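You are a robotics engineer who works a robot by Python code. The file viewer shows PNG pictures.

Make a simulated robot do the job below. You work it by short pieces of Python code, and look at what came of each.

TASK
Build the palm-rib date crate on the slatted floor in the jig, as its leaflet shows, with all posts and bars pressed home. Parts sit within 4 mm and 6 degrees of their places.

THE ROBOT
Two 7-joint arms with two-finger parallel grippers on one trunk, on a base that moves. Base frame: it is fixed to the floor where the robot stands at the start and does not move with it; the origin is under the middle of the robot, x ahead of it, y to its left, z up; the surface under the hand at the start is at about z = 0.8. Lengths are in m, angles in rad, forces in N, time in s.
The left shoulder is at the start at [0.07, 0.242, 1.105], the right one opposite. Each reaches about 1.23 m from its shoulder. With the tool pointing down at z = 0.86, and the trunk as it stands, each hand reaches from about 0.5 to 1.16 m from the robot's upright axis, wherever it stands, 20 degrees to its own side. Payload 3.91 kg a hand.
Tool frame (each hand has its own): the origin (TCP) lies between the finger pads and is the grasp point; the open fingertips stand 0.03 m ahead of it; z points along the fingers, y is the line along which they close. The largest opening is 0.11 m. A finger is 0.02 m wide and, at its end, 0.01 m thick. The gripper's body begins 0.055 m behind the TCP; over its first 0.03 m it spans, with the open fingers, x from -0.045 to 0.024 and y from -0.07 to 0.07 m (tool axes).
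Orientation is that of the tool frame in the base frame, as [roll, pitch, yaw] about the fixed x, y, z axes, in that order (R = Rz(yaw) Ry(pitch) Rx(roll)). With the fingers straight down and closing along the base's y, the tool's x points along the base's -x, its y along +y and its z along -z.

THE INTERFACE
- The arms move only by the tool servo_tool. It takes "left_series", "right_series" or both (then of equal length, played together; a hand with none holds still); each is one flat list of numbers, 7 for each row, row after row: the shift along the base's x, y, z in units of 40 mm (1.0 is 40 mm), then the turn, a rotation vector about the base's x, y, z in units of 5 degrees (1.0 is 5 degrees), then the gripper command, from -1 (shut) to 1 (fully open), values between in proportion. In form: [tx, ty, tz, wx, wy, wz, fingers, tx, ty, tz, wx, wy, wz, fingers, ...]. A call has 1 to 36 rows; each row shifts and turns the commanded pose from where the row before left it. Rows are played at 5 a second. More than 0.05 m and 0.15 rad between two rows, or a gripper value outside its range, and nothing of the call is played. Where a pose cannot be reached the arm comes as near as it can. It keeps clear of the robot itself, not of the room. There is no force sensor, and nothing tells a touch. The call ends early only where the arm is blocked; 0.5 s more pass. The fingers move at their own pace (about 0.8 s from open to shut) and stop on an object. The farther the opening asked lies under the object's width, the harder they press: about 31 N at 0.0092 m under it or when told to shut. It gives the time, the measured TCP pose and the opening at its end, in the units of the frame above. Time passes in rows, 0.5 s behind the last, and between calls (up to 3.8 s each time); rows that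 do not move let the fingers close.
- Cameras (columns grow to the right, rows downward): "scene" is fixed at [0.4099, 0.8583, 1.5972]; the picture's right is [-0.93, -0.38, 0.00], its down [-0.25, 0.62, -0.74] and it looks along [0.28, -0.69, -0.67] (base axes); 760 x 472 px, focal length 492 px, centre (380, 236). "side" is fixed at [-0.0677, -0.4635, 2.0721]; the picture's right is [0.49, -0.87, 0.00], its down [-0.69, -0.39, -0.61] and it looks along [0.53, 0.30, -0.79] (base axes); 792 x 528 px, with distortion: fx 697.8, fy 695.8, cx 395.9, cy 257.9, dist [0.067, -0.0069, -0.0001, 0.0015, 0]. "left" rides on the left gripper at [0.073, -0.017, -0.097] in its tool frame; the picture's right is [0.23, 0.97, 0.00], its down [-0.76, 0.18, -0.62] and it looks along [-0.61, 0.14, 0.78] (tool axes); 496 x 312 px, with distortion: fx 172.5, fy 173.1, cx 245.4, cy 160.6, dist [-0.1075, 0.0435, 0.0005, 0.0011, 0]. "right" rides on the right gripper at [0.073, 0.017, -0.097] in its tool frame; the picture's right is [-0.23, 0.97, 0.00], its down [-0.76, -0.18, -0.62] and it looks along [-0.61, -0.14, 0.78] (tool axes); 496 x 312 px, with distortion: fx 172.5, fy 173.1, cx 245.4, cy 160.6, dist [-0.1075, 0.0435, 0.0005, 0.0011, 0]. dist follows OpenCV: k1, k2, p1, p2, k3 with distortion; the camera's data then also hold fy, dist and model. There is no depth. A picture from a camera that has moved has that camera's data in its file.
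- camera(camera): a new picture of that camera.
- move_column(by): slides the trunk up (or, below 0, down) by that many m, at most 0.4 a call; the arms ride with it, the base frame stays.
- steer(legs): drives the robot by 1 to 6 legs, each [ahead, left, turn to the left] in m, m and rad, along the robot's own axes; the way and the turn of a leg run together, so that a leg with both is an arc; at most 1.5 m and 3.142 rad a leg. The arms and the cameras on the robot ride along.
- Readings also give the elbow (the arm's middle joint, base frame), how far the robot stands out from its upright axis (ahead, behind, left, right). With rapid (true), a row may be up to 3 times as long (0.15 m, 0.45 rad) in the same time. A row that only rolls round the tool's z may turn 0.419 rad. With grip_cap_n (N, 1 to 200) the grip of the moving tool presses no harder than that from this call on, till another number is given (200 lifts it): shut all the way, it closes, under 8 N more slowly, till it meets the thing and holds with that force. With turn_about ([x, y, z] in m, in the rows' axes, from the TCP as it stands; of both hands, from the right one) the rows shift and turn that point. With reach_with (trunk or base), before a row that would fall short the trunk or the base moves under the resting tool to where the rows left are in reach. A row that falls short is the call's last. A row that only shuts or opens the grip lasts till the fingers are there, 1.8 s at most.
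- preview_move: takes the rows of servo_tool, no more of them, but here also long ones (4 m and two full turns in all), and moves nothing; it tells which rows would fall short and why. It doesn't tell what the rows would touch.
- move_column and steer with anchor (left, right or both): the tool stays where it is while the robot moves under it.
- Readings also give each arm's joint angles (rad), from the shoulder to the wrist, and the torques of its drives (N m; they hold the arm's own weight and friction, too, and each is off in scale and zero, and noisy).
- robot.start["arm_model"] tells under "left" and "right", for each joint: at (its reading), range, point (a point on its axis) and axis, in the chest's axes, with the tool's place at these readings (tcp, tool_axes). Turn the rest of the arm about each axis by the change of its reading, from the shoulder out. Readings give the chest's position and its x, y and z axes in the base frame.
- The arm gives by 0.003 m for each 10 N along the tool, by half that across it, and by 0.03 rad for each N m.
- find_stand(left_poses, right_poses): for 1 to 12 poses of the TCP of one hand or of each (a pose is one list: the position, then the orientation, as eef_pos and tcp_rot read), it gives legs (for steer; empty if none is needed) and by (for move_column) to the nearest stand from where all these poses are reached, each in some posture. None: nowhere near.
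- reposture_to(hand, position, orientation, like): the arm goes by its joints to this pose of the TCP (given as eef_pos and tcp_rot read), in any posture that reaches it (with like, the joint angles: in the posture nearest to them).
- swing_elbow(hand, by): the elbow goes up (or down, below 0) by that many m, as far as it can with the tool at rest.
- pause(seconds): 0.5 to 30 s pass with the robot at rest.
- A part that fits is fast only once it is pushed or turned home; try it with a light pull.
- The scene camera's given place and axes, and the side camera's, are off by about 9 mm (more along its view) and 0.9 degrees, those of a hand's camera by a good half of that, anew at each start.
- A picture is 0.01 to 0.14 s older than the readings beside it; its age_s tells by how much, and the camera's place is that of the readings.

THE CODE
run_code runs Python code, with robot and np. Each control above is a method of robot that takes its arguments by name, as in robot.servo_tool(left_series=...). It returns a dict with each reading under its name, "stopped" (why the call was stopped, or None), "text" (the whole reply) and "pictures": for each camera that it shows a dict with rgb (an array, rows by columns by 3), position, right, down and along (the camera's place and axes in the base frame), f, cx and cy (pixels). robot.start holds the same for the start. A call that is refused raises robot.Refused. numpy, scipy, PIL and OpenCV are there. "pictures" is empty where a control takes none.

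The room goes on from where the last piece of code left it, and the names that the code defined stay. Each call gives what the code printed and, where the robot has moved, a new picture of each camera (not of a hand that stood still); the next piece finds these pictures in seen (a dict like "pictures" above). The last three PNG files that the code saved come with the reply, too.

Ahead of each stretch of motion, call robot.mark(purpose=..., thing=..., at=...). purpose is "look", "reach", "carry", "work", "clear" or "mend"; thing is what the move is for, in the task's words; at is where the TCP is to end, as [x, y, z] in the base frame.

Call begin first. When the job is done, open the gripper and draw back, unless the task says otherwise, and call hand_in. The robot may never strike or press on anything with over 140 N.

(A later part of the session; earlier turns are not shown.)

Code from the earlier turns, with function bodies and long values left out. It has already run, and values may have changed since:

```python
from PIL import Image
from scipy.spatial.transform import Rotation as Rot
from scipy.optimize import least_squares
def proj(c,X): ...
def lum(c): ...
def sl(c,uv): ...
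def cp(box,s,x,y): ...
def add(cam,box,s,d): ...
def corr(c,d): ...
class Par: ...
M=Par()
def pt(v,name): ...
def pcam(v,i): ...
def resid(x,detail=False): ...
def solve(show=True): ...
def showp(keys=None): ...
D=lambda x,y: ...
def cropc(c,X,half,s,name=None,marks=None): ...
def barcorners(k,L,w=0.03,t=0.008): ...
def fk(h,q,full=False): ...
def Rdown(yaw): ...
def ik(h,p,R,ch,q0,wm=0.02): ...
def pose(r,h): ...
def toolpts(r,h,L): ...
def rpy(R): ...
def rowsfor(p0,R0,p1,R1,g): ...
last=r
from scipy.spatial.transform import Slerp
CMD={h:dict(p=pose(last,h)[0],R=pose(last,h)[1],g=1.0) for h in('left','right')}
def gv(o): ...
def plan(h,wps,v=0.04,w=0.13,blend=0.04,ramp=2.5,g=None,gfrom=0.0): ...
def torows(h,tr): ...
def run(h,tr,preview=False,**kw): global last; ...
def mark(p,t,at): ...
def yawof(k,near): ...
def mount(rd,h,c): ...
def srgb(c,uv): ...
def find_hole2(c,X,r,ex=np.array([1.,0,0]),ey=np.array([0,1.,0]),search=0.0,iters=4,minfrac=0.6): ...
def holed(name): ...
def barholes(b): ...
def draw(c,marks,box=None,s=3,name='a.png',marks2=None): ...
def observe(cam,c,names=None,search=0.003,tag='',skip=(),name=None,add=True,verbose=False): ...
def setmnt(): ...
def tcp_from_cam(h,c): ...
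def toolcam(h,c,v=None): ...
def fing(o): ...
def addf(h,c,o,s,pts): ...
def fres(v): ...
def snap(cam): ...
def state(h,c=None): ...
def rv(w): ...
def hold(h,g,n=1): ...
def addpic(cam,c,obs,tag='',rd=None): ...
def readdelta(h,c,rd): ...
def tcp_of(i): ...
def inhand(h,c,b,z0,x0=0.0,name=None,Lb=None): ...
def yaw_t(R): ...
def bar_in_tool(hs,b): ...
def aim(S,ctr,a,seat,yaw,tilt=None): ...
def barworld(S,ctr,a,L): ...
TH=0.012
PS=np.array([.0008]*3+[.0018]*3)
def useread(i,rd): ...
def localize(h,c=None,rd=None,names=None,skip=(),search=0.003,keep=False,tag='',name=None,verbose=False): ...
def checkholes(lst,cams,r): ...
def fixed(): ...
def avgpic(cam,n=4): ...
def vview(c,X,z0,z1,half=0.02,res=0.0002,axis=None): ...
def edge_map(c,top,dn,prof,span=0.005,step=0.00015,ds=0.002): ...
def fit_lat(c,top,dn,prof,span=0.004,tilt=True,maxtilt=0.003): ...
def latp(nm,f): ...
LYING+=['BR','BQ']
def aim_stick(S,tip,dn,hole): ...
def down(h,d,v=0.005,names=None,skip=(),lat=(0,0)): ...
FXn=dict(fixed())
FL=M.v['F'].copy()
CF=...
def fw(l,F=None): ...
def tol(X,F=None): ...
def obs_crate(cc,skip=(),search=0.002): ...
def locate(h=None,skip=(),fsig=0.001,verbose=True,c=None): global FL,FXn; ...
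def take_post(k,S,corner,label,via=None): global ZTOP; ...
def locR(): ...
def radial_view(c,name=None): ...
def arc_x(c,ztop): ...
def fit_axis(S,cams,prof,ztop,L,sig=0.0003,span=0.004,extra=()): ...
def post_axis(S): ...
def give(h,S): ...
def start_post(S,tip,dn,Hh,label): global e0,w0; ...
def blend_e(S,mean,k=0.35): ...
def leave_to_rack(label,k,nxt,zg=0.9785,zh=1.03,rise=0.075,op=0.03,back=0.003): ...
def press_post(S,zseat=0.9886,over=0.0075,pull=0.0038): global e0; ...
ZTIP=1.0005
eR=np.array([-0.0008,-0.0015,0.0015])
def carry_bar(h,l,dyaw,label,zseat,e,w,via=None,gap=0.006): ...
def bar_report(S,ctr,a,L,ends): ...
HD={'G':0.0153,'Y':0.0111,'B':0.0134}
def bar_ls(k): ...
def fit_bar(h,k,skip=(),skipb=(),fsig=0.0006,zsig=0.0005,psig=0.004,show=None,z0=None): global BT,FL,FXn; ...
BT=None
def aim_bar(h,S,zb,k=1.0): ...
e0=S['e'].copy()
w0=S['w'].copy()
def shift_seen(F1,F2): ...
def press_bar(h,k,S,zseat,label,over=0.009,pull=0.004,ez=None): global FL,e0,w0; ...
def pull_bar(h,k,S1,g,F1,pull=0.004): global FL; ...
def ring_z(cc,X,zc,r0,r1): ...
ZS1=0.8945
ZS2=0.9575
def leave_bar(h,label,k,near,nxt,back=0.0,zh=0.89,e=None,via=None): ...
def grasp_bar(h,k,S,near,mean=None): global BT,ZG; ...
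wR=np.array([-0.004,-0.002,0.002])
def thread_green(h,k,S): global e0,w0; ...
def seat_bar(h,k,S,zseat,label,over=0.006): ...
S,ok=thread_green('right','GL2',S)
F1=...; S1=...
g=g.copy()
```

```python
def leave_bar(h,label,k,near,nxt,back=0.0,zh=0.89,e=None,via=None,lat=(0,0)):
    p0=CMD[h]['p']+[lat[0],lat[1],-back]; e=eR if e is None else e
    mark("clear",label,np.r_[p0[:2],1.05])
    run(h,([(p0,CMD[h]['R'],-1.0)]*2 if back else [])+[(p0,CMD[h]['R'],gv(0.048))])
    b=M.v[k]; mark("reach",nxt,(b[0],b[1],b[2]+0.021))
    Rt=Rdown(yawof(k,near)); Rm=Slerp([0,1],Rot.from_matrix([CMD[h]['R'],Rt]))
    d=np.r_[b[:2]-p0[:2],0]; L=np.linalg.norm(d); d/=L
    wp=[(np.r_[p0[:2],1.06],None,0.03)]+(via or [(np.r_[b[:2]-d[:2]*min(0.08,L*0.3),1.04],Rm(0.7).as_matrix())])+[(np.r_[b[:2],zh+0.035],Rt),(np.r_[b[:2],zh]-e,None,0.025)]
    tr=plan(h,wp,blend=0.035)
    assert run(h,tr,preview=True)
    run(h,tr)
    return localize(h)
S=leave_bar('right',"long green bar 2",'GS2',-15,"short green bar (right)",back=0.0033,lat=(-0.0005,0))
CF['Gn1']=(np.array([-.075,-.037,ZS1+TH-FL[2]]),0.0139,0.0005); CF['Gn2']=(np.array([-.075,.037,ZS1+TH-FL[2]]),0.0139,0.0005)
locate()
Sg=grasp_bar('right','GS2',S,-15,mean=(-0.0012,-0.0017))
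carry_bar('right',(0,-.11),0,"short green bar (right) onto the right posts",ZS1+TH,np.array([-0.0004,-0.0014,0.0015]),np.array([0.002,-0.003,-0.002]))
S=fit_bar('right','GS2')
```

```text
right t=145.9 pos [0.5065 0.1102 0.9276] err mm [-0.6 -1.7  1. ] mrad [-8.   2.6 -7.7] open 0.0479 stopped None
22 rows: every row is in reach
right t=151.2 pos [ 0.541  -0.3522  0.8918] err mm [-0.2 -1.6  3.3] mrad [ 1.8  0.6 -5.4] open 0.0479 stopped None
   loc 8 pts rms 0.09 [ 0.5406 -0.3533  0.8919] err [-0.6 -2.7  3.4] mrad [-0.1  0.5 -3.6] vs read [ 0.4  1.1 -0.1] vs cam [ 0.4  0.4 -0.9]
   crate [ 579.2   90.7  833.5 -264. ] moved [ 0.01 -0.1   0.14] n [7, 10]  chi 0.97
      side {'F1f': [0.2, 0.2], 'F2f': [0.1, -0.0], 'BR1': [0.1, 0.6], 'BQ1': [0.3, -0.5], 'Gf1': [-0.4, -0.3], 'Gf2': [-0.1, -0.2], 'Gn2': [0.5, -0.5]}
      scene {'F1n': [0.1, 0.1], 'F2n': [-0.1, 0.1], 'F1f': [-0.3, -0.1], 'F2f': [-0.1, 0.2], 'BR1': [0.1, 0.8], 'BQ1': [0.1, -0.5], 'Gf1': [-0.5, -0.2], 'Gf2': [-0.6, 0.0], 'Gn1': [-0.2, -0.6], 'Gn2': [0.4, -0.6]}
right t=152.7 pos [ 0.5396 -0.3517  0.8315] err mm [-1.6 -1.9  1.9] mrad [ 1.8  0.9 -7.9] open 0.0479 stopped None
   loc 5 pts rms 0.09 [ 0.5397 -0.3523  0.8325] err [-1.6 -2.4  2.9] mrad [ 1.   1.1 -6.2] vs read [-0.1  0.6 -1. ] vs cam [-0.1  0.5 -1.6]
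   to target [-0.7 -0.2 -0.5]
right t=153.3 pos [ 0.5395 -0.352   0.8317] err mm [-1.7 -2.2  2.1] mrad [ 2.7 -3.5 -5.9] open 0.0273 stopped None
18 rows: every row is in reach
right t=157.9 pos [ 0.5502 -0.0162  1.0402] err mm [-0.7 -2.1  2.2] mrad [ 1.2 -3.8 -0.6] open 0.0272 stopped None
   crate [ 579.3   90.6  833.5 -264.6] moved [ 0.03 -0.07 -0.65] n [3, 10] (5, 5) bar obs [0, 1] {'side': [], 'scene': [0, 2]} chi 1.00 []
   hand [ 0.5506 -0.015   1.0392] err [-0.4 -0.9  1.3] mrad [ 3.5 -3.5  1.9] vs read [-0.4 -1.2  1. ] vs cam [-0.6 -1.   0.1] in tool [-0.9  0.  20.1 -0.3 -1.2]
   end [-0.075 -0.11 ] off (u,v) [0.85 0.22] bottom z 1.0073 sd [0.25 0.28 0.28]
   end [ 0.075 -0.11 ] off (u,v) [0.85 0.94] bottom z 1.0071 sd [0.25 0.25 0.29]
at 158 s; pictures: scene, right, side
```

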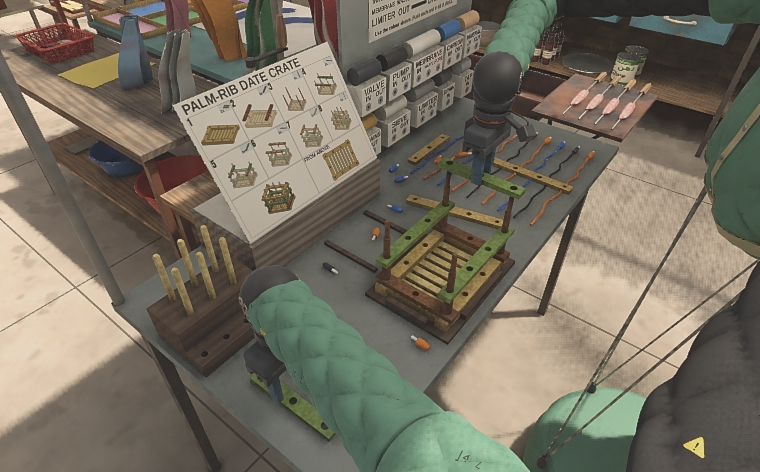

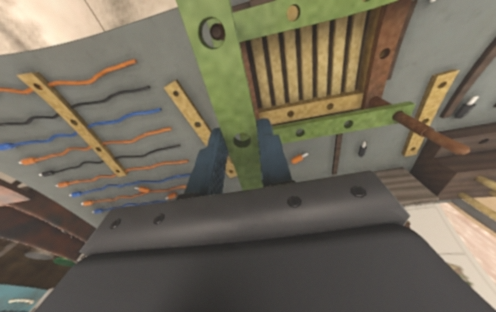

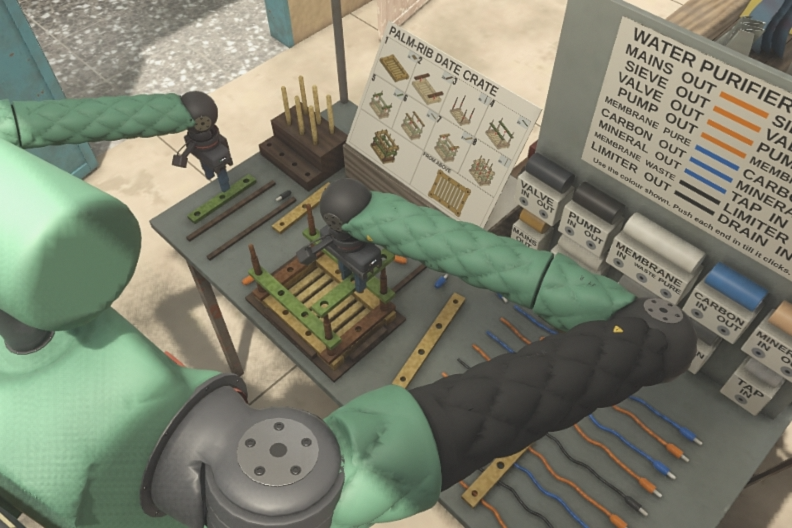

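```python
import inspect
_fit_bar_old=fit_bar
def fit_bar(h,k,skip=(),skipb=(),fsig=0.0005,zsig=0.0004,psig=0.003):
    global FL,FXn,BT
    FXn=dict(fixed()); c=snap(h); d=readdelta(h,c,last)/2; cc=corr(c,M.v[h]+d); tc=toolcam(h,c)
    ob=[(cx,obs_crate(cx,skip),nm) for nm,cx in FXn.items()]
    ol=observe(h,corr(c,d),add=False); oh=obs_crate(cc,skip,0.003)
    ls=bar_ls(k); ds=[HD[k[0]] if i in(0,len(ls)-1) else 0.0139 for i in range(len(ls))]
    def bt(y,l): return np.array([y[0]+l,y[1]+y[3]*l,y[2]+y[4]*l])
    if BT is None: y0=np.array([0,0,ZG,0,0]); ys=np.array([.003,.0004,0.0005,.003,0.004])
    else: y0=BT.copy(); ys=np.array([.0003,.0002,zsig,.0015,psig])
    onpost=tcp_from_cam(h,c)[0][2]-y0[2]<ZTIP+0.004
    sk=set(skipb)|({0,len(ls)-1} if onpost else set())
    ib={}
    for i,l in enumerate(ls):
        if i in sk or i==len(ls)-1 or (k[1]=='L' and i==0): continue
        hh=find_hole2(tc,bt(y0,l),ds[i]/2,search=0.003)
        if hh is not None and hh['n']>=38 and hh['rms']<0.5 and abs(hh['r']*2-ds[i])<0.0012: ib[i]=(hh['uv'],0.12 if hh['rms']<0.2 else 0.25)
    F0=FL.copy(); fb={n:{} for n in FXn}
    def f(x,det=False):
        F=F0+[x[0],x[1],0,x[2]]; n=x[3:9]; y=x[9:]
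        r=[x[:3]/[fsig,fsig,fsig*6],(n-d)/PS,(y-y0)/ys]; D=[]
        ch=corr(c,M.v[h]+n); p,R=tcp_from_cam(h,corr(c,n))
        for kk,o in ol.items():
            e=(proj(ch,pt(M.v,kk))[0]-o[:2])/0.12; r.append(e); D.append((ol,kk,np.linalg.norm(e),h))
        for cx,o,nm in ob+[(ch,oh,h)]:
            for kk,(uv,sg,X) in o.items():
                e=(proj(cx,fw(CF[kk][0],F))[0]-uv)/sg; r.append(e); D.append((o,kk,np.linalg.norm(e),nm))
        for i,(uv,sg) in ib.items():
            e=(proj(tc,bt(y,ls[i]))[0]-uv)/sg; r.append(e); D.append((ib,i,np.linalg.norm(e),'inhand'))
        for nm,o in fb.items():
            for i,uv in o.items():
                e=(proj(FXn[nm],p+R@bt(y,ls[i]))[0]-uv)/0.13; r.append(e); D.append((o,i,np.linalg.norm(e),nm+'bar'))
        return D if det else np.concatenate(r)
    x=np.r_[0,0,0,d,y0]
    x=least_squares(f,x,loss='soft_l1',f_scale=2,x_scale=0.001).x
    p,R=tcp_from_cam(h,corr(c,x[3:9]))
    for nm,cx in FXn.items():
        for i,l in enumerate(ls):
            if i in sk: continue
            hh=find_hole2(cx,p+R@bt(x[9:],l),ds[i]/2,search=0.0025)
            if hh is not None and hh['n']>=44 and hh['rms']<0.2 and abs(hh['r']*2-ds[i])<0.0013 and hh['con']>0.1: fb[nm][i]=hh['uv']
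    for it in range(3):
        so=least_squares(f,x,loss='soft_l1',f_scale=2,x_scale=0.001); x=so.x
        bad=[t for t in f(x,True) if t[2]>5]
        if not bad: break
        print('   dropped',[(nm,kk,round(e,1)) for o,kk,e,nm in bad])
        for o,kk,e,nm in bad: o.pop(kk)
    FL=F0+[x[0],x[1],0,x[2]]; D=f(x,True); y=x[9:]; BT=y.copy()
    p,R=tcp_from_cam(h,corr(c,x[3:9])); e=p-CMD[h]['p']; w=Rot.from_matrix(R@CMD[h]['R'].T).as_rotvec()
    print('   crate',np.round(FL*1000,1),'moved',np.round(x[:3]*1000,2),'n',[len(o) for _,o,_ in ob],(len(oh),len(ol)),'bar obs',list(ib),{n:list(o) for n,o in fb.items()},'chi %.2f'%np.sqrt(np.mean([t[2]**2 for t in D])),[(t[3],t[1],round(t[2],1)) for t in D if t[2]>2.5])
    print('   hand',np.round(p,4),'err',np.round(e*1000,1),'mrad',np.round(w*1000,1),'vs read',np.round((pose(last,h)[0]-p)*1000,1),'vs cam',np.round((tcp_from_cam(h,c)[0]-p)*1000,1),'in tool',np.round(y*1000,1))
    def ends(x):
        p,R=tcp_from_cam(h,corr(c,x[3:9])); F=F0+[x[0],x[1],0,x[2]]
        return np.r_[tol(p+R@bt(x[9:],ls[0]),F),tol(p+R@bt(x[9:],ls[-1]),F)]
    E=ends(x); J=np.array([(ends(x+np.eye(14)[i]*1e-5)-E)/1e-5 for i in range(14)]).T
    sd=np.sqrt(np.diag(J@np.linalg.inv(so.jac.T@so.jac)@J.T)); off=[]
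    for j in(0,3):
        q=np.sign(E[j:j+2])*[.075,.11]; off.append(E[j:j+2]-q)
        print('   end',q,'off (u,v)',np.round((E[j:j+2]-q)*1000,2),'bottom z %.4f'%(E[j+2]+FL[2]-TH),'sd',np.round(sd[j:j+3]*1000,2))
    A=p+R@bt(y,ls[0]); B=p+R@bt(y,ls[-1])
    return dict(c=c,p=p,R=R,e=e,w=w,cc=corr(c,M.v[h]+x[3:9]),A=A,B=B,off=np.array(off),qA=np.sign(E[:2])*[.075,.11],qB=np.sign(E[3:5])*[.075,.11],zb=(A[2]+B[2])/2-TH)
# take the rails' measured offsets into the crate's map
for kk,dl in {'Gf1':(-.45,-.2),'Gf2':(-.4,-.15),'Gn1':(.2,-.55),'Gn2':(.4,-.55),'BR1':(.05,.6),'BQ1':(.1,-.55)}.items():
    l,d_,sg=CF[kk]; CF[kk]=(l+[dl[0]/1000,dl[1]/1000,0],d_,0.0003)
S=fit_bar('right','GS2')
S,ok=thread_green('right','GS2',S)
if ok: S1,g,F1=seat_bar('right','GS2',S,ZS1+TH,"press short green bar (right) home",over=0.005)
```

```text
crate [ 579.3   90.7  833.5 -264.5] moved [-0.01  0.08  0.07] n [3, 10] (5, 5) bar obs [0, 1] {'side': [], 'scene': [0, 2]} chi 0.67 []
   hand [ 0.5505 -0.015   1.0392] err [-0.4 -0.9  1.2] mrad [ 3.4 -3.5  2. ] vs read [-0.3 -1.2  1. ] vs cam [-0.5 -1.1  0.1] in tool [-0.9  0.  20.  -0.2 -1.7]
   end [-0.075 -0.11 ] off (u,v) [0.81 0.2 ] bottom z 1.0073 sd [0.23 0.24 0.25]
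   end [ 0.075 -0.11 ] off (u,v) [0.81 0.92] bottom z 1.0071 sd [0.23 0.2  0.25]
   move [ -0.76  -0.24 -46.73] turn mrad [-1.4 -0.9 -3.8]
right t=159.5 pos [ 0.5493 -0.0168  0.9923] err mm [-0.9 -2.5  1. ] mrad [ 2.4  0.2 -3.8] open 0.0272 stopped None
   crate [ 579.3   90.8  833.5 -264.3] moved [-0.01  0.06  0.19] n [3, 10] (5, 6) bar obs [1] {'side': [], 'scene': []} chi 0.86 []
   hand [ 0.5492 -0.0163  0.993 ] err [-1.  -2.   1.8] mrad [ 4.  -0.3 -2.7] vs read [ 0.1 -0.5 -0.7] vs cam [-0.2  0.3 -0.4] in tool [-1.   0.1 19.9 -0.2 -1.7]
   end [-0.075 -0.11 ] off (u,v) [-0.1  -0.82] bottom z 0.9614 sd [0.3  0.25 0.41]
   end [ 0.075 -0.11 ] off (u,v) [-0.1  -1.41] bottom z 0.9608 sd [0.3 0.2 0.4]
   move [  0.21   0.64 -10.61] turn mrad [-0.6 -2.1  2.4]
right t=160.8 pos [ 0.5498 -0.0147  0.983 ] err mm [-0.6 -1.   2.4] mrad [ 3.1  2.3 -6.2] open 0.0272 stopped None
   crate [ 579.3   90.8  833.5 -264.1] moved [ 0.01 -0.01  0.22] n [3, 10] (4, 7) bar obs [1] {'side': [], 'scene': []} chi 0.80 []
   hand [ 0.5503 -0.0151  0.9825] err [-0.1 -1.4  1.9] mrad [ 4.8  2.3 -5.1] vs read [-0.5  0.4  0.5] vs cam [ 0.8 -0.9 -1. ] in tool [-0.9  0.  19.9 -0.2 -1.7]
   end [-0.075 -0.11 ] off (u,v) [0.52 0.62] bottom z 0.9509 sd [0.28 0.25 0.42]
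   end [ 0.075 -0.11 ] off (u,v) [ 0.51 -0.01] bottom z 0.9503 sd [0.28 0.2  0.39]
   give [0.8 0.6 0.1] [ 0.8  2.5 -2.4] tq [40.52, 4.28, 22.58, 0.93, -0.21, -0.45, -0.07]
   passed
   move [ -0.24  -0.06 -44.12] turn mrad [-0.5 -1.6  1.7]
right t=162.6 pos [ 0.5485 -0.0145  0.9374] err mm [-1.6 -0.7  5.8] mrad [ 0.2 -4.5 -7.8] open 0.0272 stopped None
   crate [ 579.1   90.7  833.5 -265.7] moved [-0.13 -0.04 -1.57] n [3, 10] (4, 6) bar obs [1] {'side': [], 'scene': []} chi 0.81 []
   hand [ 0.5489 -0.0145  0.9382] err [-1.3 -0.7  6.5] mrad [ 2.5 -4.6 -5.5] vs read [-0.4 -0.  -0.8] vs cam [-1.3 -1.5 -0.3] in tool [-1.   0.1 19.8 -0.2 -1.7]
   end [-0.075 -0.11 ] off (u,v) [-0.46  0.72] bottom z 0.9060 sd [0.31 0.24 0.52]
   end [ 0.075 -0.11 ] off (u,v) [-0.46  0.52] bottom z 0.9067 sd [0.31 0.19 0.5 ]
   give [-0.3  1.3  4.7] [-1.5 -4.4 -2.8] tq [32.86, 5.28, 15.45, -0.94, -0.48, -0.47, -0.03]
at 163 s; pictures: scene, right, side
```

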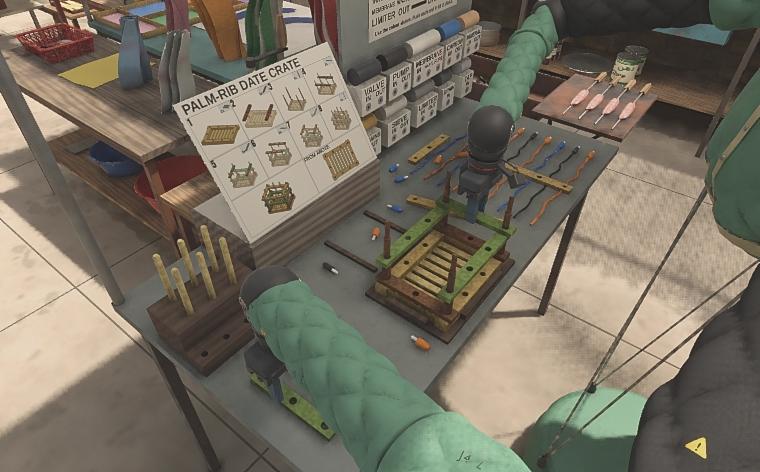

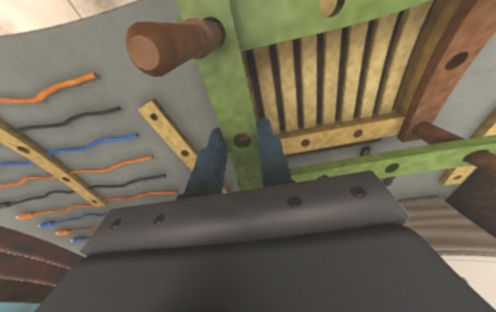

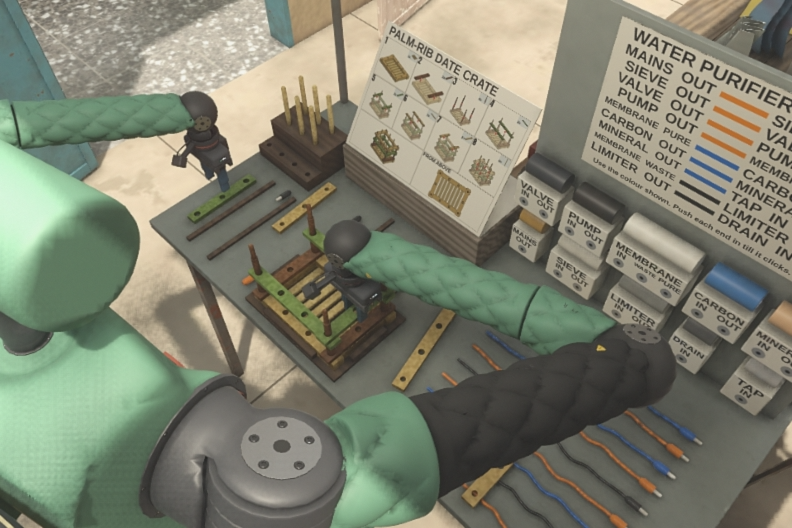

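```python
b=M.v['YL1']
SR=leave_bar('right',"short green bar (right)",'YL1',-15,"long yellow bar 1",back=-0.004,zh=0.90,via=[(np.array([b[0]-0.01,b[1]+0.015,1.05]),Rdown(yawof('YL1',-15)))])
CF['Gr']=(np.array([0,-.11,ZS1+2*TH-FL[2]]),0.0139,0.0005)
locate()
b=M.v['GS1']; mark("reach","short green bar (left)",(b[0],b[1],b[2]+0.0215))
S=localize('left')
Sg=grasp_bar('left','GS1',S,-15,mean=(-0.0018,-0.0012))
carry_bar('left',(0,.11),0,"short green bar (left) onto the left posts",ZS1+TH,np.array([-0.0012,-0.0006,0.003]),np.array([0.002,0.001,0.001]))
S=fit_bar('left','GS1')
```

```text
right t=163.6 pos [ 0.5492 -0.0155  0.9367] err mm [-0.9 -1.7  1.1] mrad [ 1.7 -2.9 -6.8] open 0.0483 stopped None
14 rows: every row is in reach
right t=166.9 pos [ 0.6216 -0.1467  0.8992] err mm [-1.  -2.   0.7] mrad [ 0.6 -1.  -1.6] open 0.0483 stopped None
   loc 4 pts rms 0.06 [ 0.6207 -0.1471  0.8997] err [-1.9 -2.4  1.2] mrad [ 0.2 -0.9 -1.1] vs read [ 0.9  0.4 -0.5] vs cam [ 0.9 -0.6 -0.8]
   crate [ 579.1   90.7  833.5 -265.2] moved [-0.    0.01  0.53] n [8, 11]  chi 0.67
      side {'F1f': [0.1, 0.1], 'F2f': [0.1, 0.0], 'BR1': [-0.1, -0.3], 'BQ1': [0.2, -0.0], 'Gf1': [0.1, -0.2], 'Gf2': [0.3, -0.1], 'Gn2': [0.1, 0.0], 'Gr': [-0.7, 0.2]}
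      scene {'F1n': [0.1, -0.0], 'F2n': [-0.1, -0.0], 'F1f': [0.0, 0.1], 'F2f': [-0.2, 0.2], 'BR1': [0.1, 0.2], 'BQ1': [0.1, -0.0], 'Gf1': [-0.0, 0.1], 'Gf2': [-0.0, 0.1], 'Gn1': [-0.3, -0.2], 'Gn2': [-0.2, -0.1], 'Gr': [-0.7, 0.8]}
   loc 5 pts rms 0.09 [0.7276 0.486  0.8899] err [-2.  -2.2  2.6] mrad [ 4.1  1.3 -1.4] vs read [-1.2  0.4  1.5] vs cam [0.  1.1 0.3]
left t=168.4 pos [0.7272 0.4871 0.8326] err mm [-2.6 -1.8  2.2] mrad [ 0.1  0.5 -1.5] open 0.0482 stopped None
   loc 4 pts rms 0.18 [0.7277 0.4869 0.8325] err [-2.1 -1.9  2.1] mrad [ 1.8 -1.8  4.9] vs read [-0.5  0.2  0.1] vs cam [ 1.  -0.7  0.3]
   to target [-0.2 -0.3 -0.5]
left t=169.4 pos [0.7275 0.4871 0.8327] err mm [-2.3 -1.8  2.3] mrad [ 0.9 -0.7 -1.5] open 0.0272 stopped None
18 rows: every row is in reach
left t=173.3 pos [0.6072 0.1949 1.0387] err mm [-2.  -2.6  2.2] mrad [ 1.8 -2.1  0.6] open 0.0272 stopped None
   crate [ 579.2   90.7  833.5 -266.1] moved [ 0.05 -0.05 -0.97] n [9, 3] (6, 1) bar obs [0, 1] {'side': [0], 'scene': []} chi 0.89 []
   hand [0.6082 0.1962 1.0401] err [-0.9 -1.3  3.5] mrad [ 1.4 -2.8  1.3] vs read [-1.  -1.3 -1.4] vs cam [ 0.3 -0.5 -0.9] in tool [-0.3 -0.  20.9  0.2  0.6]
   end [-0.075  0.11 ] off (u,v) [ 0.61 -0.66] bottom z 1.0069 sd [0.27 0.27 0.38]
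   end [0.075 0.11 ] off (u,v) [ 0.6  -0.51] bottom z 1.0075 sd [0.27 0.28 0.49]
at 173 s; pictures: scene, right, left, side
```

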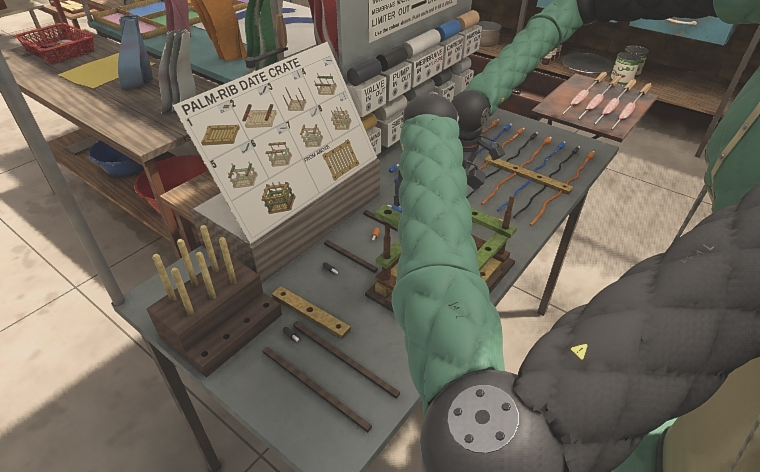

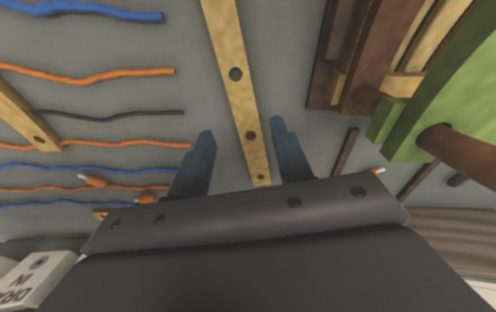

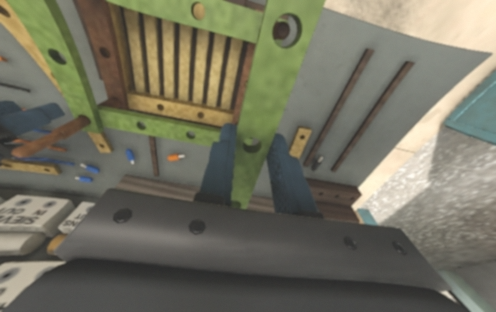

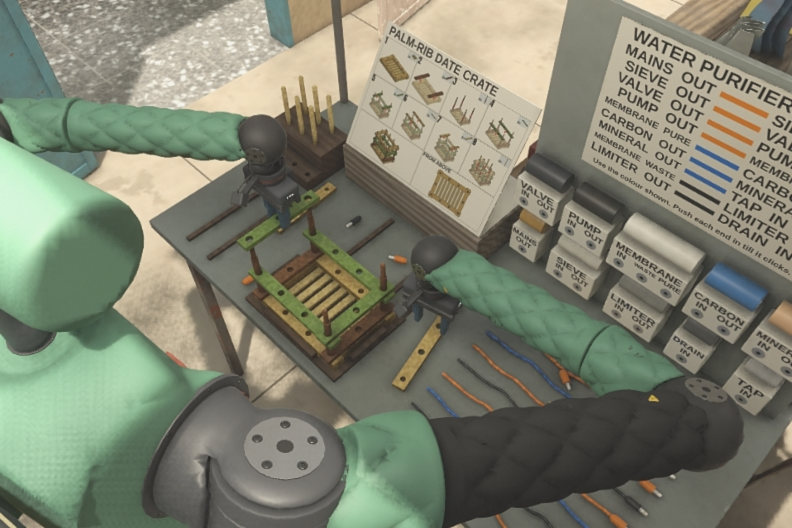

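```python
CF['Gr']=(CF['Gr'][0]+[-0.0007,0.0005,0],0.0139,0.0003)
def thread_green(h,k,S):
    global e0,w0
    q,Q=aim_bar(h,S,ZS2+0.003,k=0.55); p0=CMD[h]['p']
    run(h,plan(h,[(np.r_[q[:2],p0[2]-0.004],Q,0.005),(q,None,0.012)],blend=0.002,ramp=1.5))
    S=fit_bar(h,k); e0=S['e'].copy(); w0=S['w'].copy()
    q,Q=aim_bar(h,S,ZS2-0.007,k=0.5); p0=CMD[h]['p']
    run(h,plan(h,[(np.r_[q[:2],p0[2]-0.0012],Q,0.002),(q,None,0.003)],blend=0.0005,ramp=1))
    S=fit_bar(h,k); g=give(h,S)
    ok=max(S['A'][2],S['B'][2])-TH<ZS2-0.0035 and abs(S['A'][2]-S['B'][2])<0.003
    print('   passed' if ok else '   CAUGHT')
    return S,ok
S,ok=thread_green('left','GS1',S)
if ok: S1,g,F1=seat_bar('left','GS1',S,ZS1+TH,"press short green bar (left) home",over=0.005)
```

```text
move [ -0.21   0.39 -46.7 ] turn mrad [ 0.4  2.4 -0.6]
left t=174.8 pos [0.6079 0.1966 0.9924] err mm [-1.1 -1.3  2.6] mrad [-1.2 -1.7  1.1] open 0.0272 stopped None
   crate [ 579.2   90.7  833.5 -265.4] moved [0.03 0.03 0.77] n [9, 2] (4, 3) bar obs [1] {'side': [], 'scene': []} chi 0.65 []
   hand [0.6073 0.1966 0.9934] err [-1.6 -1.3  3.6] mrad [ 0.7 -2.4  1.6] vs read [ 0.6  0.  -1. ] vs cam [-0.1 -1.5 -1.2] in tool [-0.3 -0.  20.8  0.2  0.6]
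   end [-0.075  0.11 ] off (u,v) [-0.32 -0.45] bottom z 0.9605 sd [0.34 0.3  0.47]
   end [0.075 0.11 ] off (u,v) [-0.32 -0.45] bottom z 0.9608 sd [0.34 0.24 0.45]
   move [  0.22   0.17 -10.16] turn mrad [0.5 0.8 0. ]
left t=176.0 pos [0.6072 0.1963 0.9896] err mm [-2.  -1.7  9.9] mrad [ 6.7 -2.7  2.1] open 0.0272 stopped None
   crate [ 579.1   90.6  833.5 -265.6] moved [-0.08 -0.06 -0.26] n [9, 2] (4, 3) bar obs [1] {'side': [], 'scene': []} chi 0.60 []
   hand [0.6078 0.196  0.9902] err [-1.3 -2.1 10.5] mrad [ 5.2 -4.3  0.9] vs read [-0.6  0.3 -0.6] vs cam [ 0.1 -1.3  0.6] in tool [-0.3  0.  20.7  0.2  0.6]
   end [-0.075  0.11 ] off (u,v) [ 0.42 -0.7 ] bottom z 0.9573 sd [0.33 0.3  0.47]
   end [0.075 0.11 ] off (u,v) [ 0.42 -0.76] bottom z 0.9576 sd [0.33 0.24 0.44]
   give [ 0.3 -0.8  6.9] [ 4.5 -1.9 -0.6] tq [26.96, 10.13, 9.22, 6.84, -0.13, 0.43, 0.37]
   CAUGHT
at 176 s; pictures: scene, left, side
```

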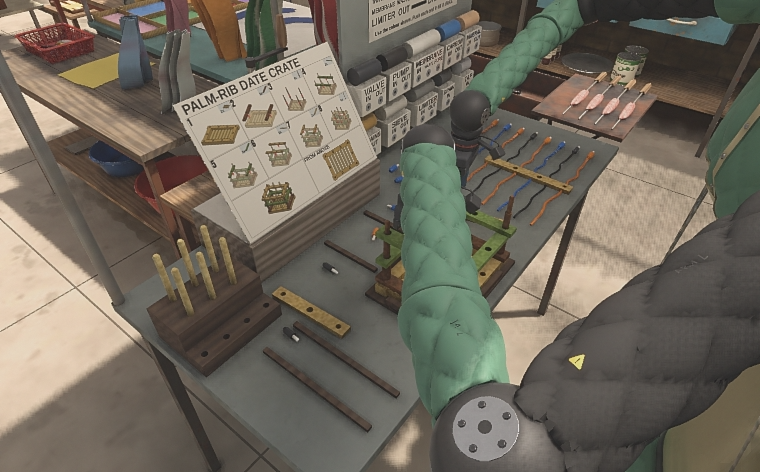

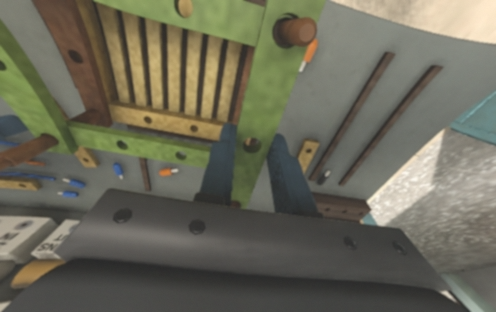

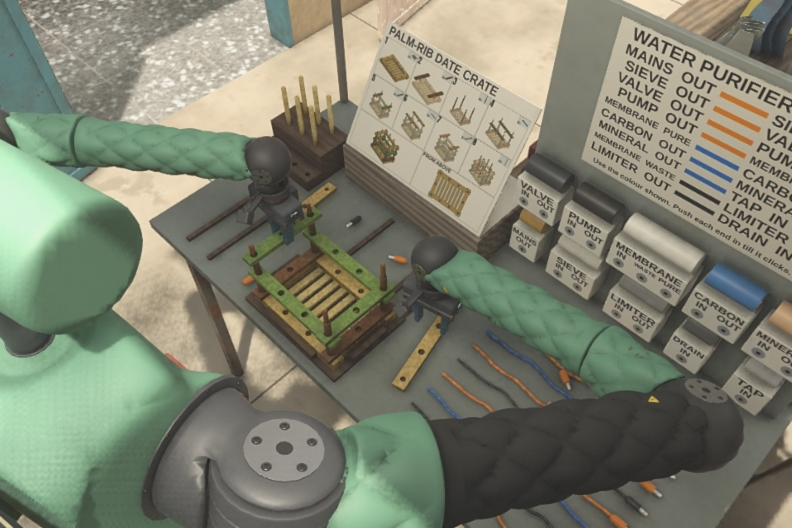

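```python
def uv2b(du,dv): 
    c_,s_=np.cos(FL[3]),np.sin(FL[3]); return np.array([du*c_-dv*s_,du*s_+dv*c_,0])
p0=CMD['left']['p']; d=uv2b(-0.0004,0.001)
mark("mend","short green bar (left) caught on the posts' shoulders",S['p']+d-[0,0,0.005])
run('left',plan('left',[(p0+[0,0,0.0055]+d*0.3,None,0.004),(p0+[0,0,0.0055]+d,None,0.0005),(p0+d+[0,0,0.002],None,0.002)],blend=0.0002,ramp=1))
S=fit_bar('left','GS1'); g=give('left',S)
```

```text
left t=177.4 pos [0.6073 0.1967 0.9897] err mm [-1.8 -2.4  8. ] mrad [ 0.5 -2.1  1.1] open 0.0272 stopped None
   crate [ 579.2   90.7  833.5 -265.5] moved [0.04 0.06 0.13] n [9, 2] (4, 2) bar obs [1] {'side': [], 'scene': []} chi 0.57 []
   hand [0.6078 0.1965 0.9903] err [-1.2 -2.6  8.7] mrad [ 1.6 -3.6  1. ] vs read [-0.5  0.2 -0.6] vs cam [-0.6 -0.7  0.3] in tool [-0.3  0.1 20.7  0.2  0.6]
   end [-0.075  0.11 ] off (u,v) [ 0.27 -0.31] bottom z 0.9575 sd [0.34 0.3  0.47]
   end [0.075 0.11 ] off (u,v) [ 0.27 -0.37] bottom z 0.9577 sd [0.34 0.24 0.45]
   give [ 0.4 -1.4  5. ] [ 0.9 -1.2 -0.5] tq [29.06, 11.99, 11.43, 8.29, -0.2, -0.37, 0.47]
at 177 s; pictures: scene, side
```

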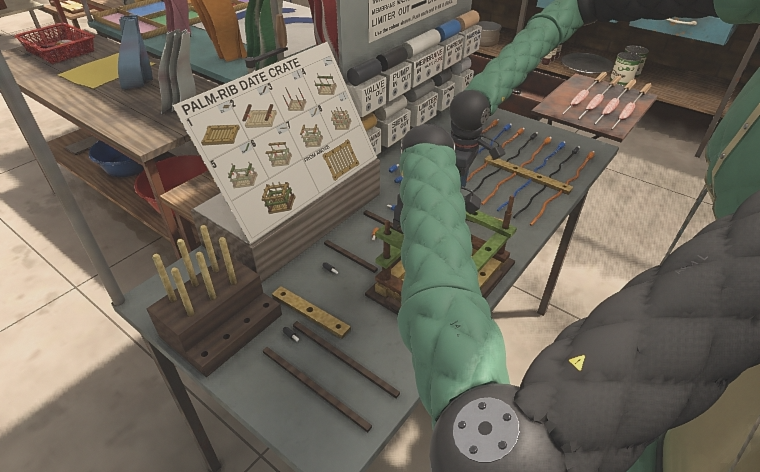

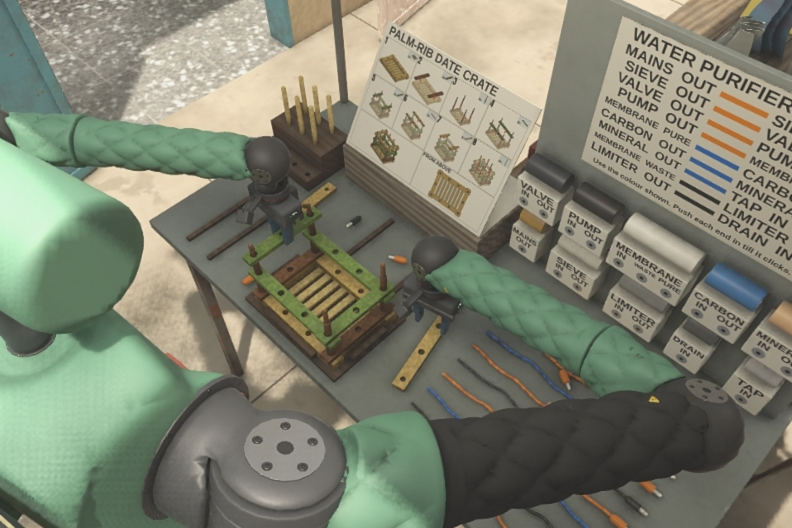

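```python
c=avgpic('left',4); cc=dict(S['cc']); cc['rgb']=c['rgb']; cc.pop('_c',None); cc.pop('_l',None)
def circ(C,r,n=36): 
    a=np.linspace(0,2*np.pi,n,endpoint=False); return np.array(C)+np.stack([r*np.cos(a),r*np.sin(a),0*a],1)
Pn=fw([-.075,.11,0])
def pc(z,r): return circ([Pn[0],Pn[1],z],r)
u=proj(cc,S['A'])[0].astype(int); box=(u[0]-25,u[1]-25,u[0]+40,u[1]+25)
a=draw(cc,proj(cc,circ(S['A'],0.00765)),box,14,None,marks2=proj(cc,np.vstack([pc(ZTIP,0.003),pc(ZTIP-0.003,0.005),pc(S['A'][2],0.005)])))
b_=draw(cc,None,box,14,None)
Image.fromarray(np.vstack([np.clip((a/255.)**0.7*255,0,255).astype(np.uint8),np.clip((b_/255.)**0.7*255,0,255).astype(np.uint8)])).save('a.png')
cs_=corr(avgpic('side',4),M.v['side'])
Image.fromarray(np.hstack([cropc(cs_,S['A'],14,24,marks=circ(S['A'],0.00765,12)),cropc(cs_,S['B'],14,24,marks=circ(S['B'],0.00765,12))])).save('b.png')
```

```text
at 177 s; pictures: a.png, b.png
```

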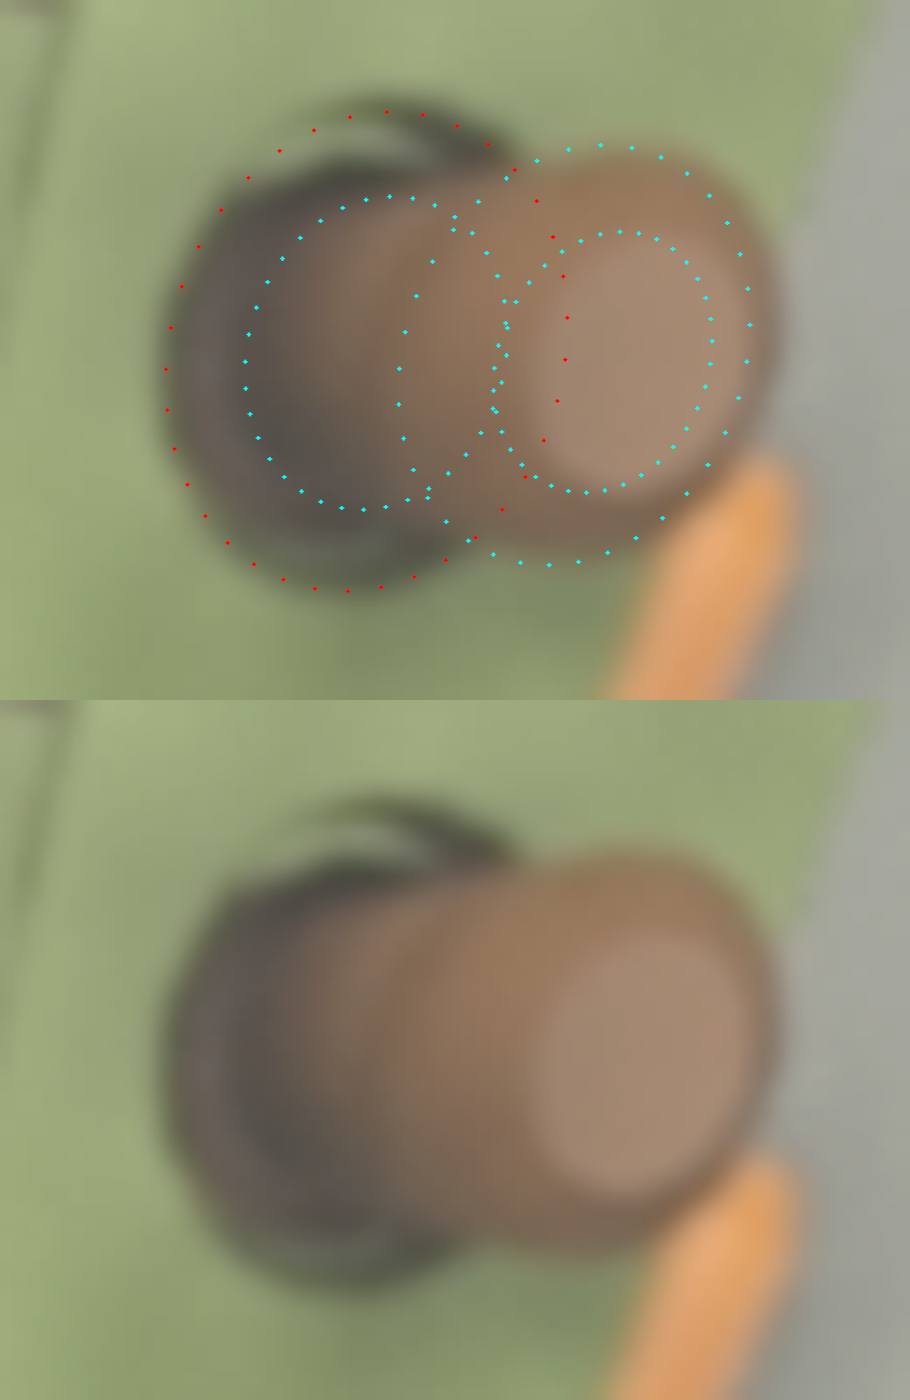

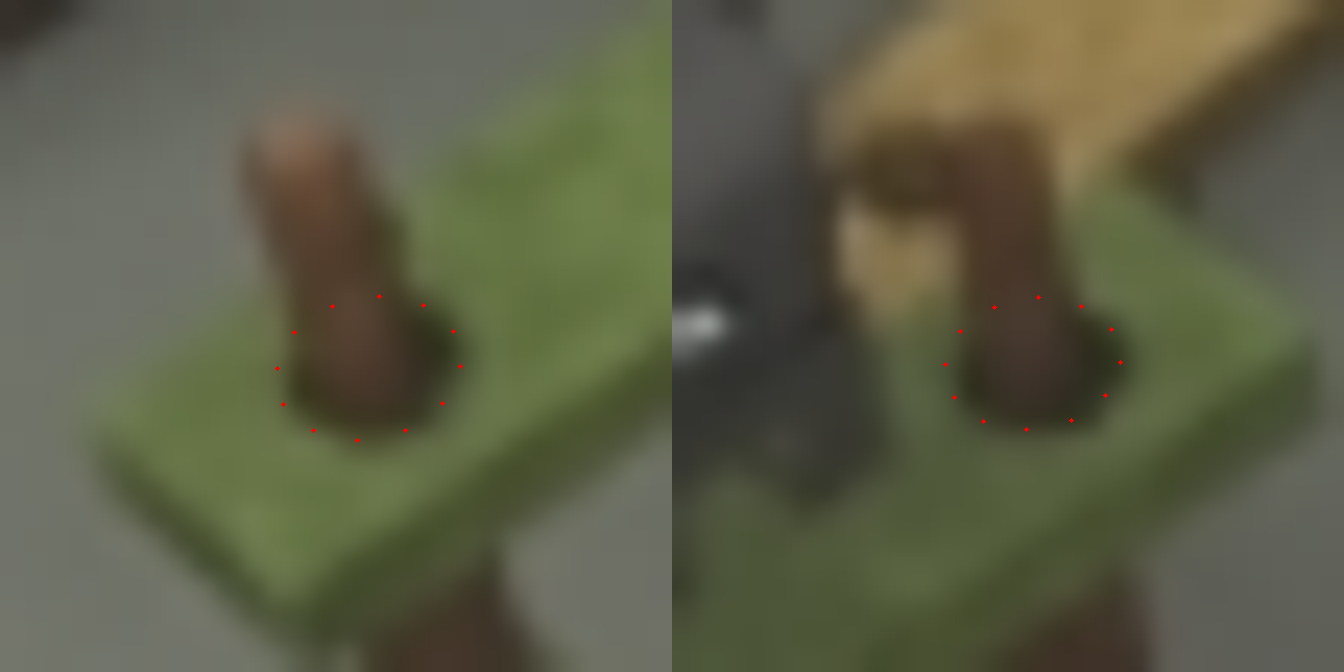

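```python
def tip_seen(cc,l,z=None):
    X=fw([l[0],l[1],0]); X[2]=z or ZTIP
    best=None
    g=np.arange(-0.0025,0.00251,0.0001); an=np.linspace(0,2*np.pi,24,endpoint=False); D=np.stack([np.cos(an),np.sin(an),0*an],1)
    off=np.array([[a,b,0] for a in g for b in g])
    vi=srgb(cc,proj(cc,(X+off[:,None]+D*0.0026).reshape(-1,3))).reshape(len(off),-1,3).sum(2)
    vo=srgb(cc,proj(cc,(X+off[:,None]+D*0.0035).reshape(-1,3))).reshape(len(off),-1,3).sum(2)
    sc=np.clip(vi-vo,-0.03,0.12).mean(1); j=sc.argmax()
    return (tol(X+off[j])[:2]-l),sc[j]
print('right cam, near right tip',tip_seen(S1['cc'],(-.075,-.11)),S1['off'])
print('left cam, near left tip',tip_seen(S['cc'],(-.075,.11)))
p0=CMD['left']['p']
run('left',plan('left',[(p0+[0,0,0.0066],None)],v=0.004,ramp=1))
S=fit_bar('left','GS1'); g=give('left',S)
print('left cam, near left tip',tip_seen(S['cc'],(-.075,.11)))
cs_=corr(avgpic('side',4),M.v['side'])
Image.fromarray(np.hstack([cropc(cs_,S['A'],14,24,marks=circ(S['A'],0.00765,12)),cropc(cs_,S['B'],14,24,marks=circ(S['B'],0.00765,12))])).save('b.png')
```

```text
right cam, near right tip (array([0.00060607, 0.00120111]), np.float64(0.10458968557201781)) [[-0.00045574  0.0007226 ]
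 [-0.00045738  0.00051958]]
left cam, near left tip (array([-0.00028863,  0.00106146]), np.float64(0.11984360688576427))
left t=178.5 pos [0.6074 0.1966 0.9913] err mm [-1.7 -2.5  3. ] mrad [-0.5 -1.8  1.1] open 0.0272 stopped None
   crate [ 579.2   90.7  833.5 -265.9] moved [ 0.01 -0.01 -0.37] n [9, 2] (5, 2) bar obs [1] {'side': [], 'scene': []} chi 0.56 []
   hand [0.6079 0.1977 0.9907] err [-1.1 -1.4  2.5] mrad [ 0.1 -3.3  1.3] vs read [-0.5 -1.1  0.6] vs cam [-0.9  0.1  1.3] in tool [-0.3  0.1 20.7  0.2  0.6]
   end [-0.075  0.11 ] off (u,v) [-0.01  0.85] bottom z 0.9579 sd [0.33 0.29 0.46]
   end [0.075 0.11 ] off (u,v) [-0.01  0.89] bottom z 0.9582 sd [0.33 0.23 0.45]
   give [ 0.5 -0.2 -1.2] [-0.6 -0.9 -0.3] tq [35.96, 11.39, 17.55, 11.69, 0.17, -0.5, 0.47]
left cam, near left tip (array([6.15998075e-05, 5.34981741e-04]), np.float64(0.11987054008500499))
at 178 s; pictures: scene, side, b.png
```

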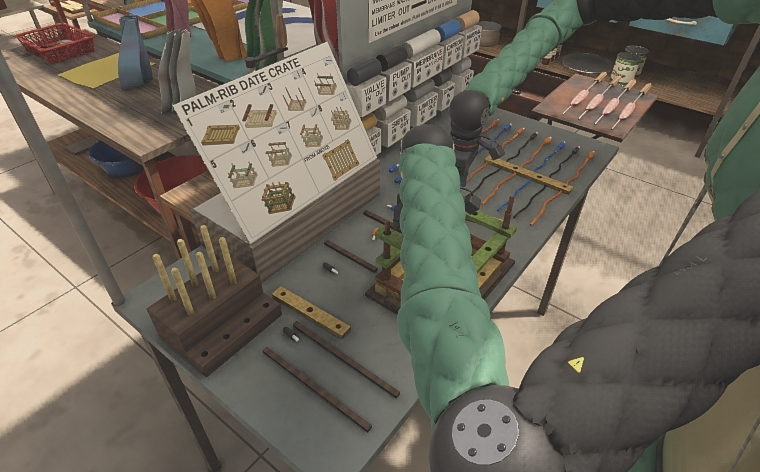

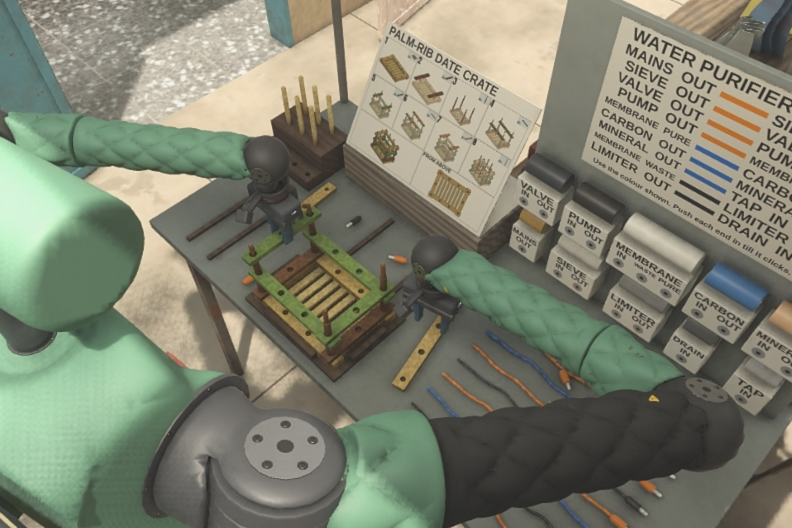

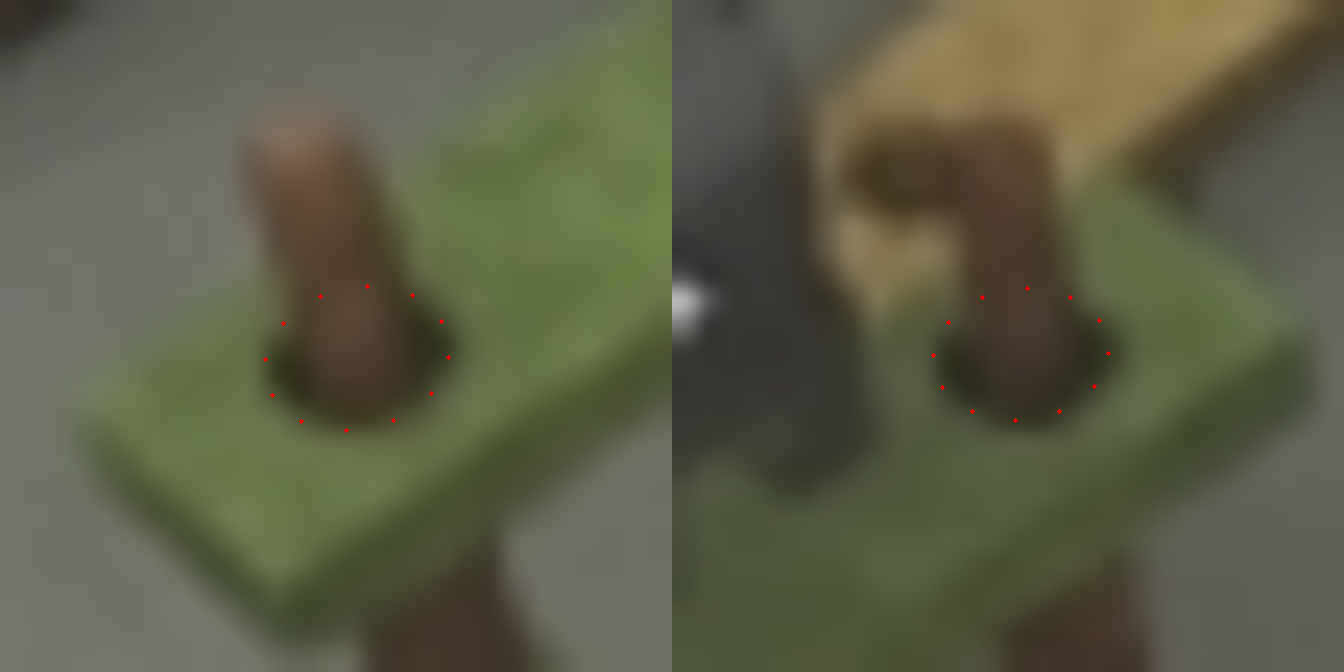

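```python
mark("carry","short green bar (left) onto the left posts",S['p']-[0,0,0.0515])
run('left',plan('left',[(CMD['left']['p']+[0,0,-0.007],None)],v=0.003,ramp=1))
S=fit_bar('left','GS1'); g=give('left',S); t,sc=tip_seen(S['cc'],(-.075,.11)); print(t,sc)
ok=max(S['A'][2],S['B'][2])-TH<ZS2-0.003; print(ok)
if ok:
    S['A']=S['A']-uv2b(*t); S['B']=S['B']-uv2b(*t)
    S1,g,F1=seat_bar('left','GS1',S,ZS1+TH,"press short green bar (left) home",over=0.005)
```

```text
left t=180.3 pos [0.6067 0.198  0.983 ] err mm [-2.4 -1.1  1.7] mrad [-1.  -3.7  1.1] open 0.0272 stopped None
   crate [ 579.2   90.7  833.5 -265.7] moved [0.02 0.04 0.21] n [9, 2] (4, 3) bar obs [1] {'side': [], 'scene': []} chi 0.58 []
   hand [0.6068 0.1973 0.9842] err [-2.2 -1.8  3. ] mrad [ 0.4 -3.9  0.9] vs read [-0.1  0.7 -1.2] vs cam [-0.5  0.3  0.1] in tool [-0.3  0.1 20.7  0.2  0.6]
   end [-0.075  0.11 ] off (u,v) [-0.95  0.23] bottom z 0.9514 sd [0.33 0.3  0.46]
   end [0.075 0.11 ] off (u,v) [-0.95  0.17] bottom z 0.9517 sd [0.33 0.24 0.44]
   give [-0.6 -0.5 -0.7] [-0.3 -1.5 -0.7] tq [35.51, 11.61, 16.28, 12.2, 0.29, -0.51, 0.36]
[-0.00037677  0.00062293] 0.11985524085304634
True
   move [  0.27   0.1  -45.03] turn mrad [0.3 0.9 0.2]
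left t=182.1 pos [0.6076 0.1967 0.9381] err mm [-1.7 -2.5  7.5] mrad [-4.  -2.9  1. ] open 0.0272 stopped None
   crate [ 579.1   90.7  833.5 -264.8] moved [-0.1   0.03  0.83] n [9, 3] (5, 1) bar obs [1] {'side': [], 'scene': []} chi 0.66 []
   hand [0.6072 0.1971 0.9391] err [-2.1 -2.1  8.5] mrad [-2.5 -4.9 -0. ] vs read [ 0.4 -0.4 -1. ] vs cam [-0.4  0.2  0.6] in tool [-0.4  0.  20.8  0.2  0.6]
   end [-0.075  0.11 ] off (u,v) [-0.33  0.16] bottom z 0.9061 sd [0.35 0.29 0.54]
   end [0.075 0.11 ] off (u,v) [-0.33 -0.14] bottom z 0.9066 sd [0.35 0.21 0.5 ]
   give [-0.5 -0.8  4.9] [-3.2 -2.5 -1.6] tq [29.05, 10.6, 11.15, 6.63, -0.64, 0.42, 0.44]
at 182 s; pictures: scene, left, side
```

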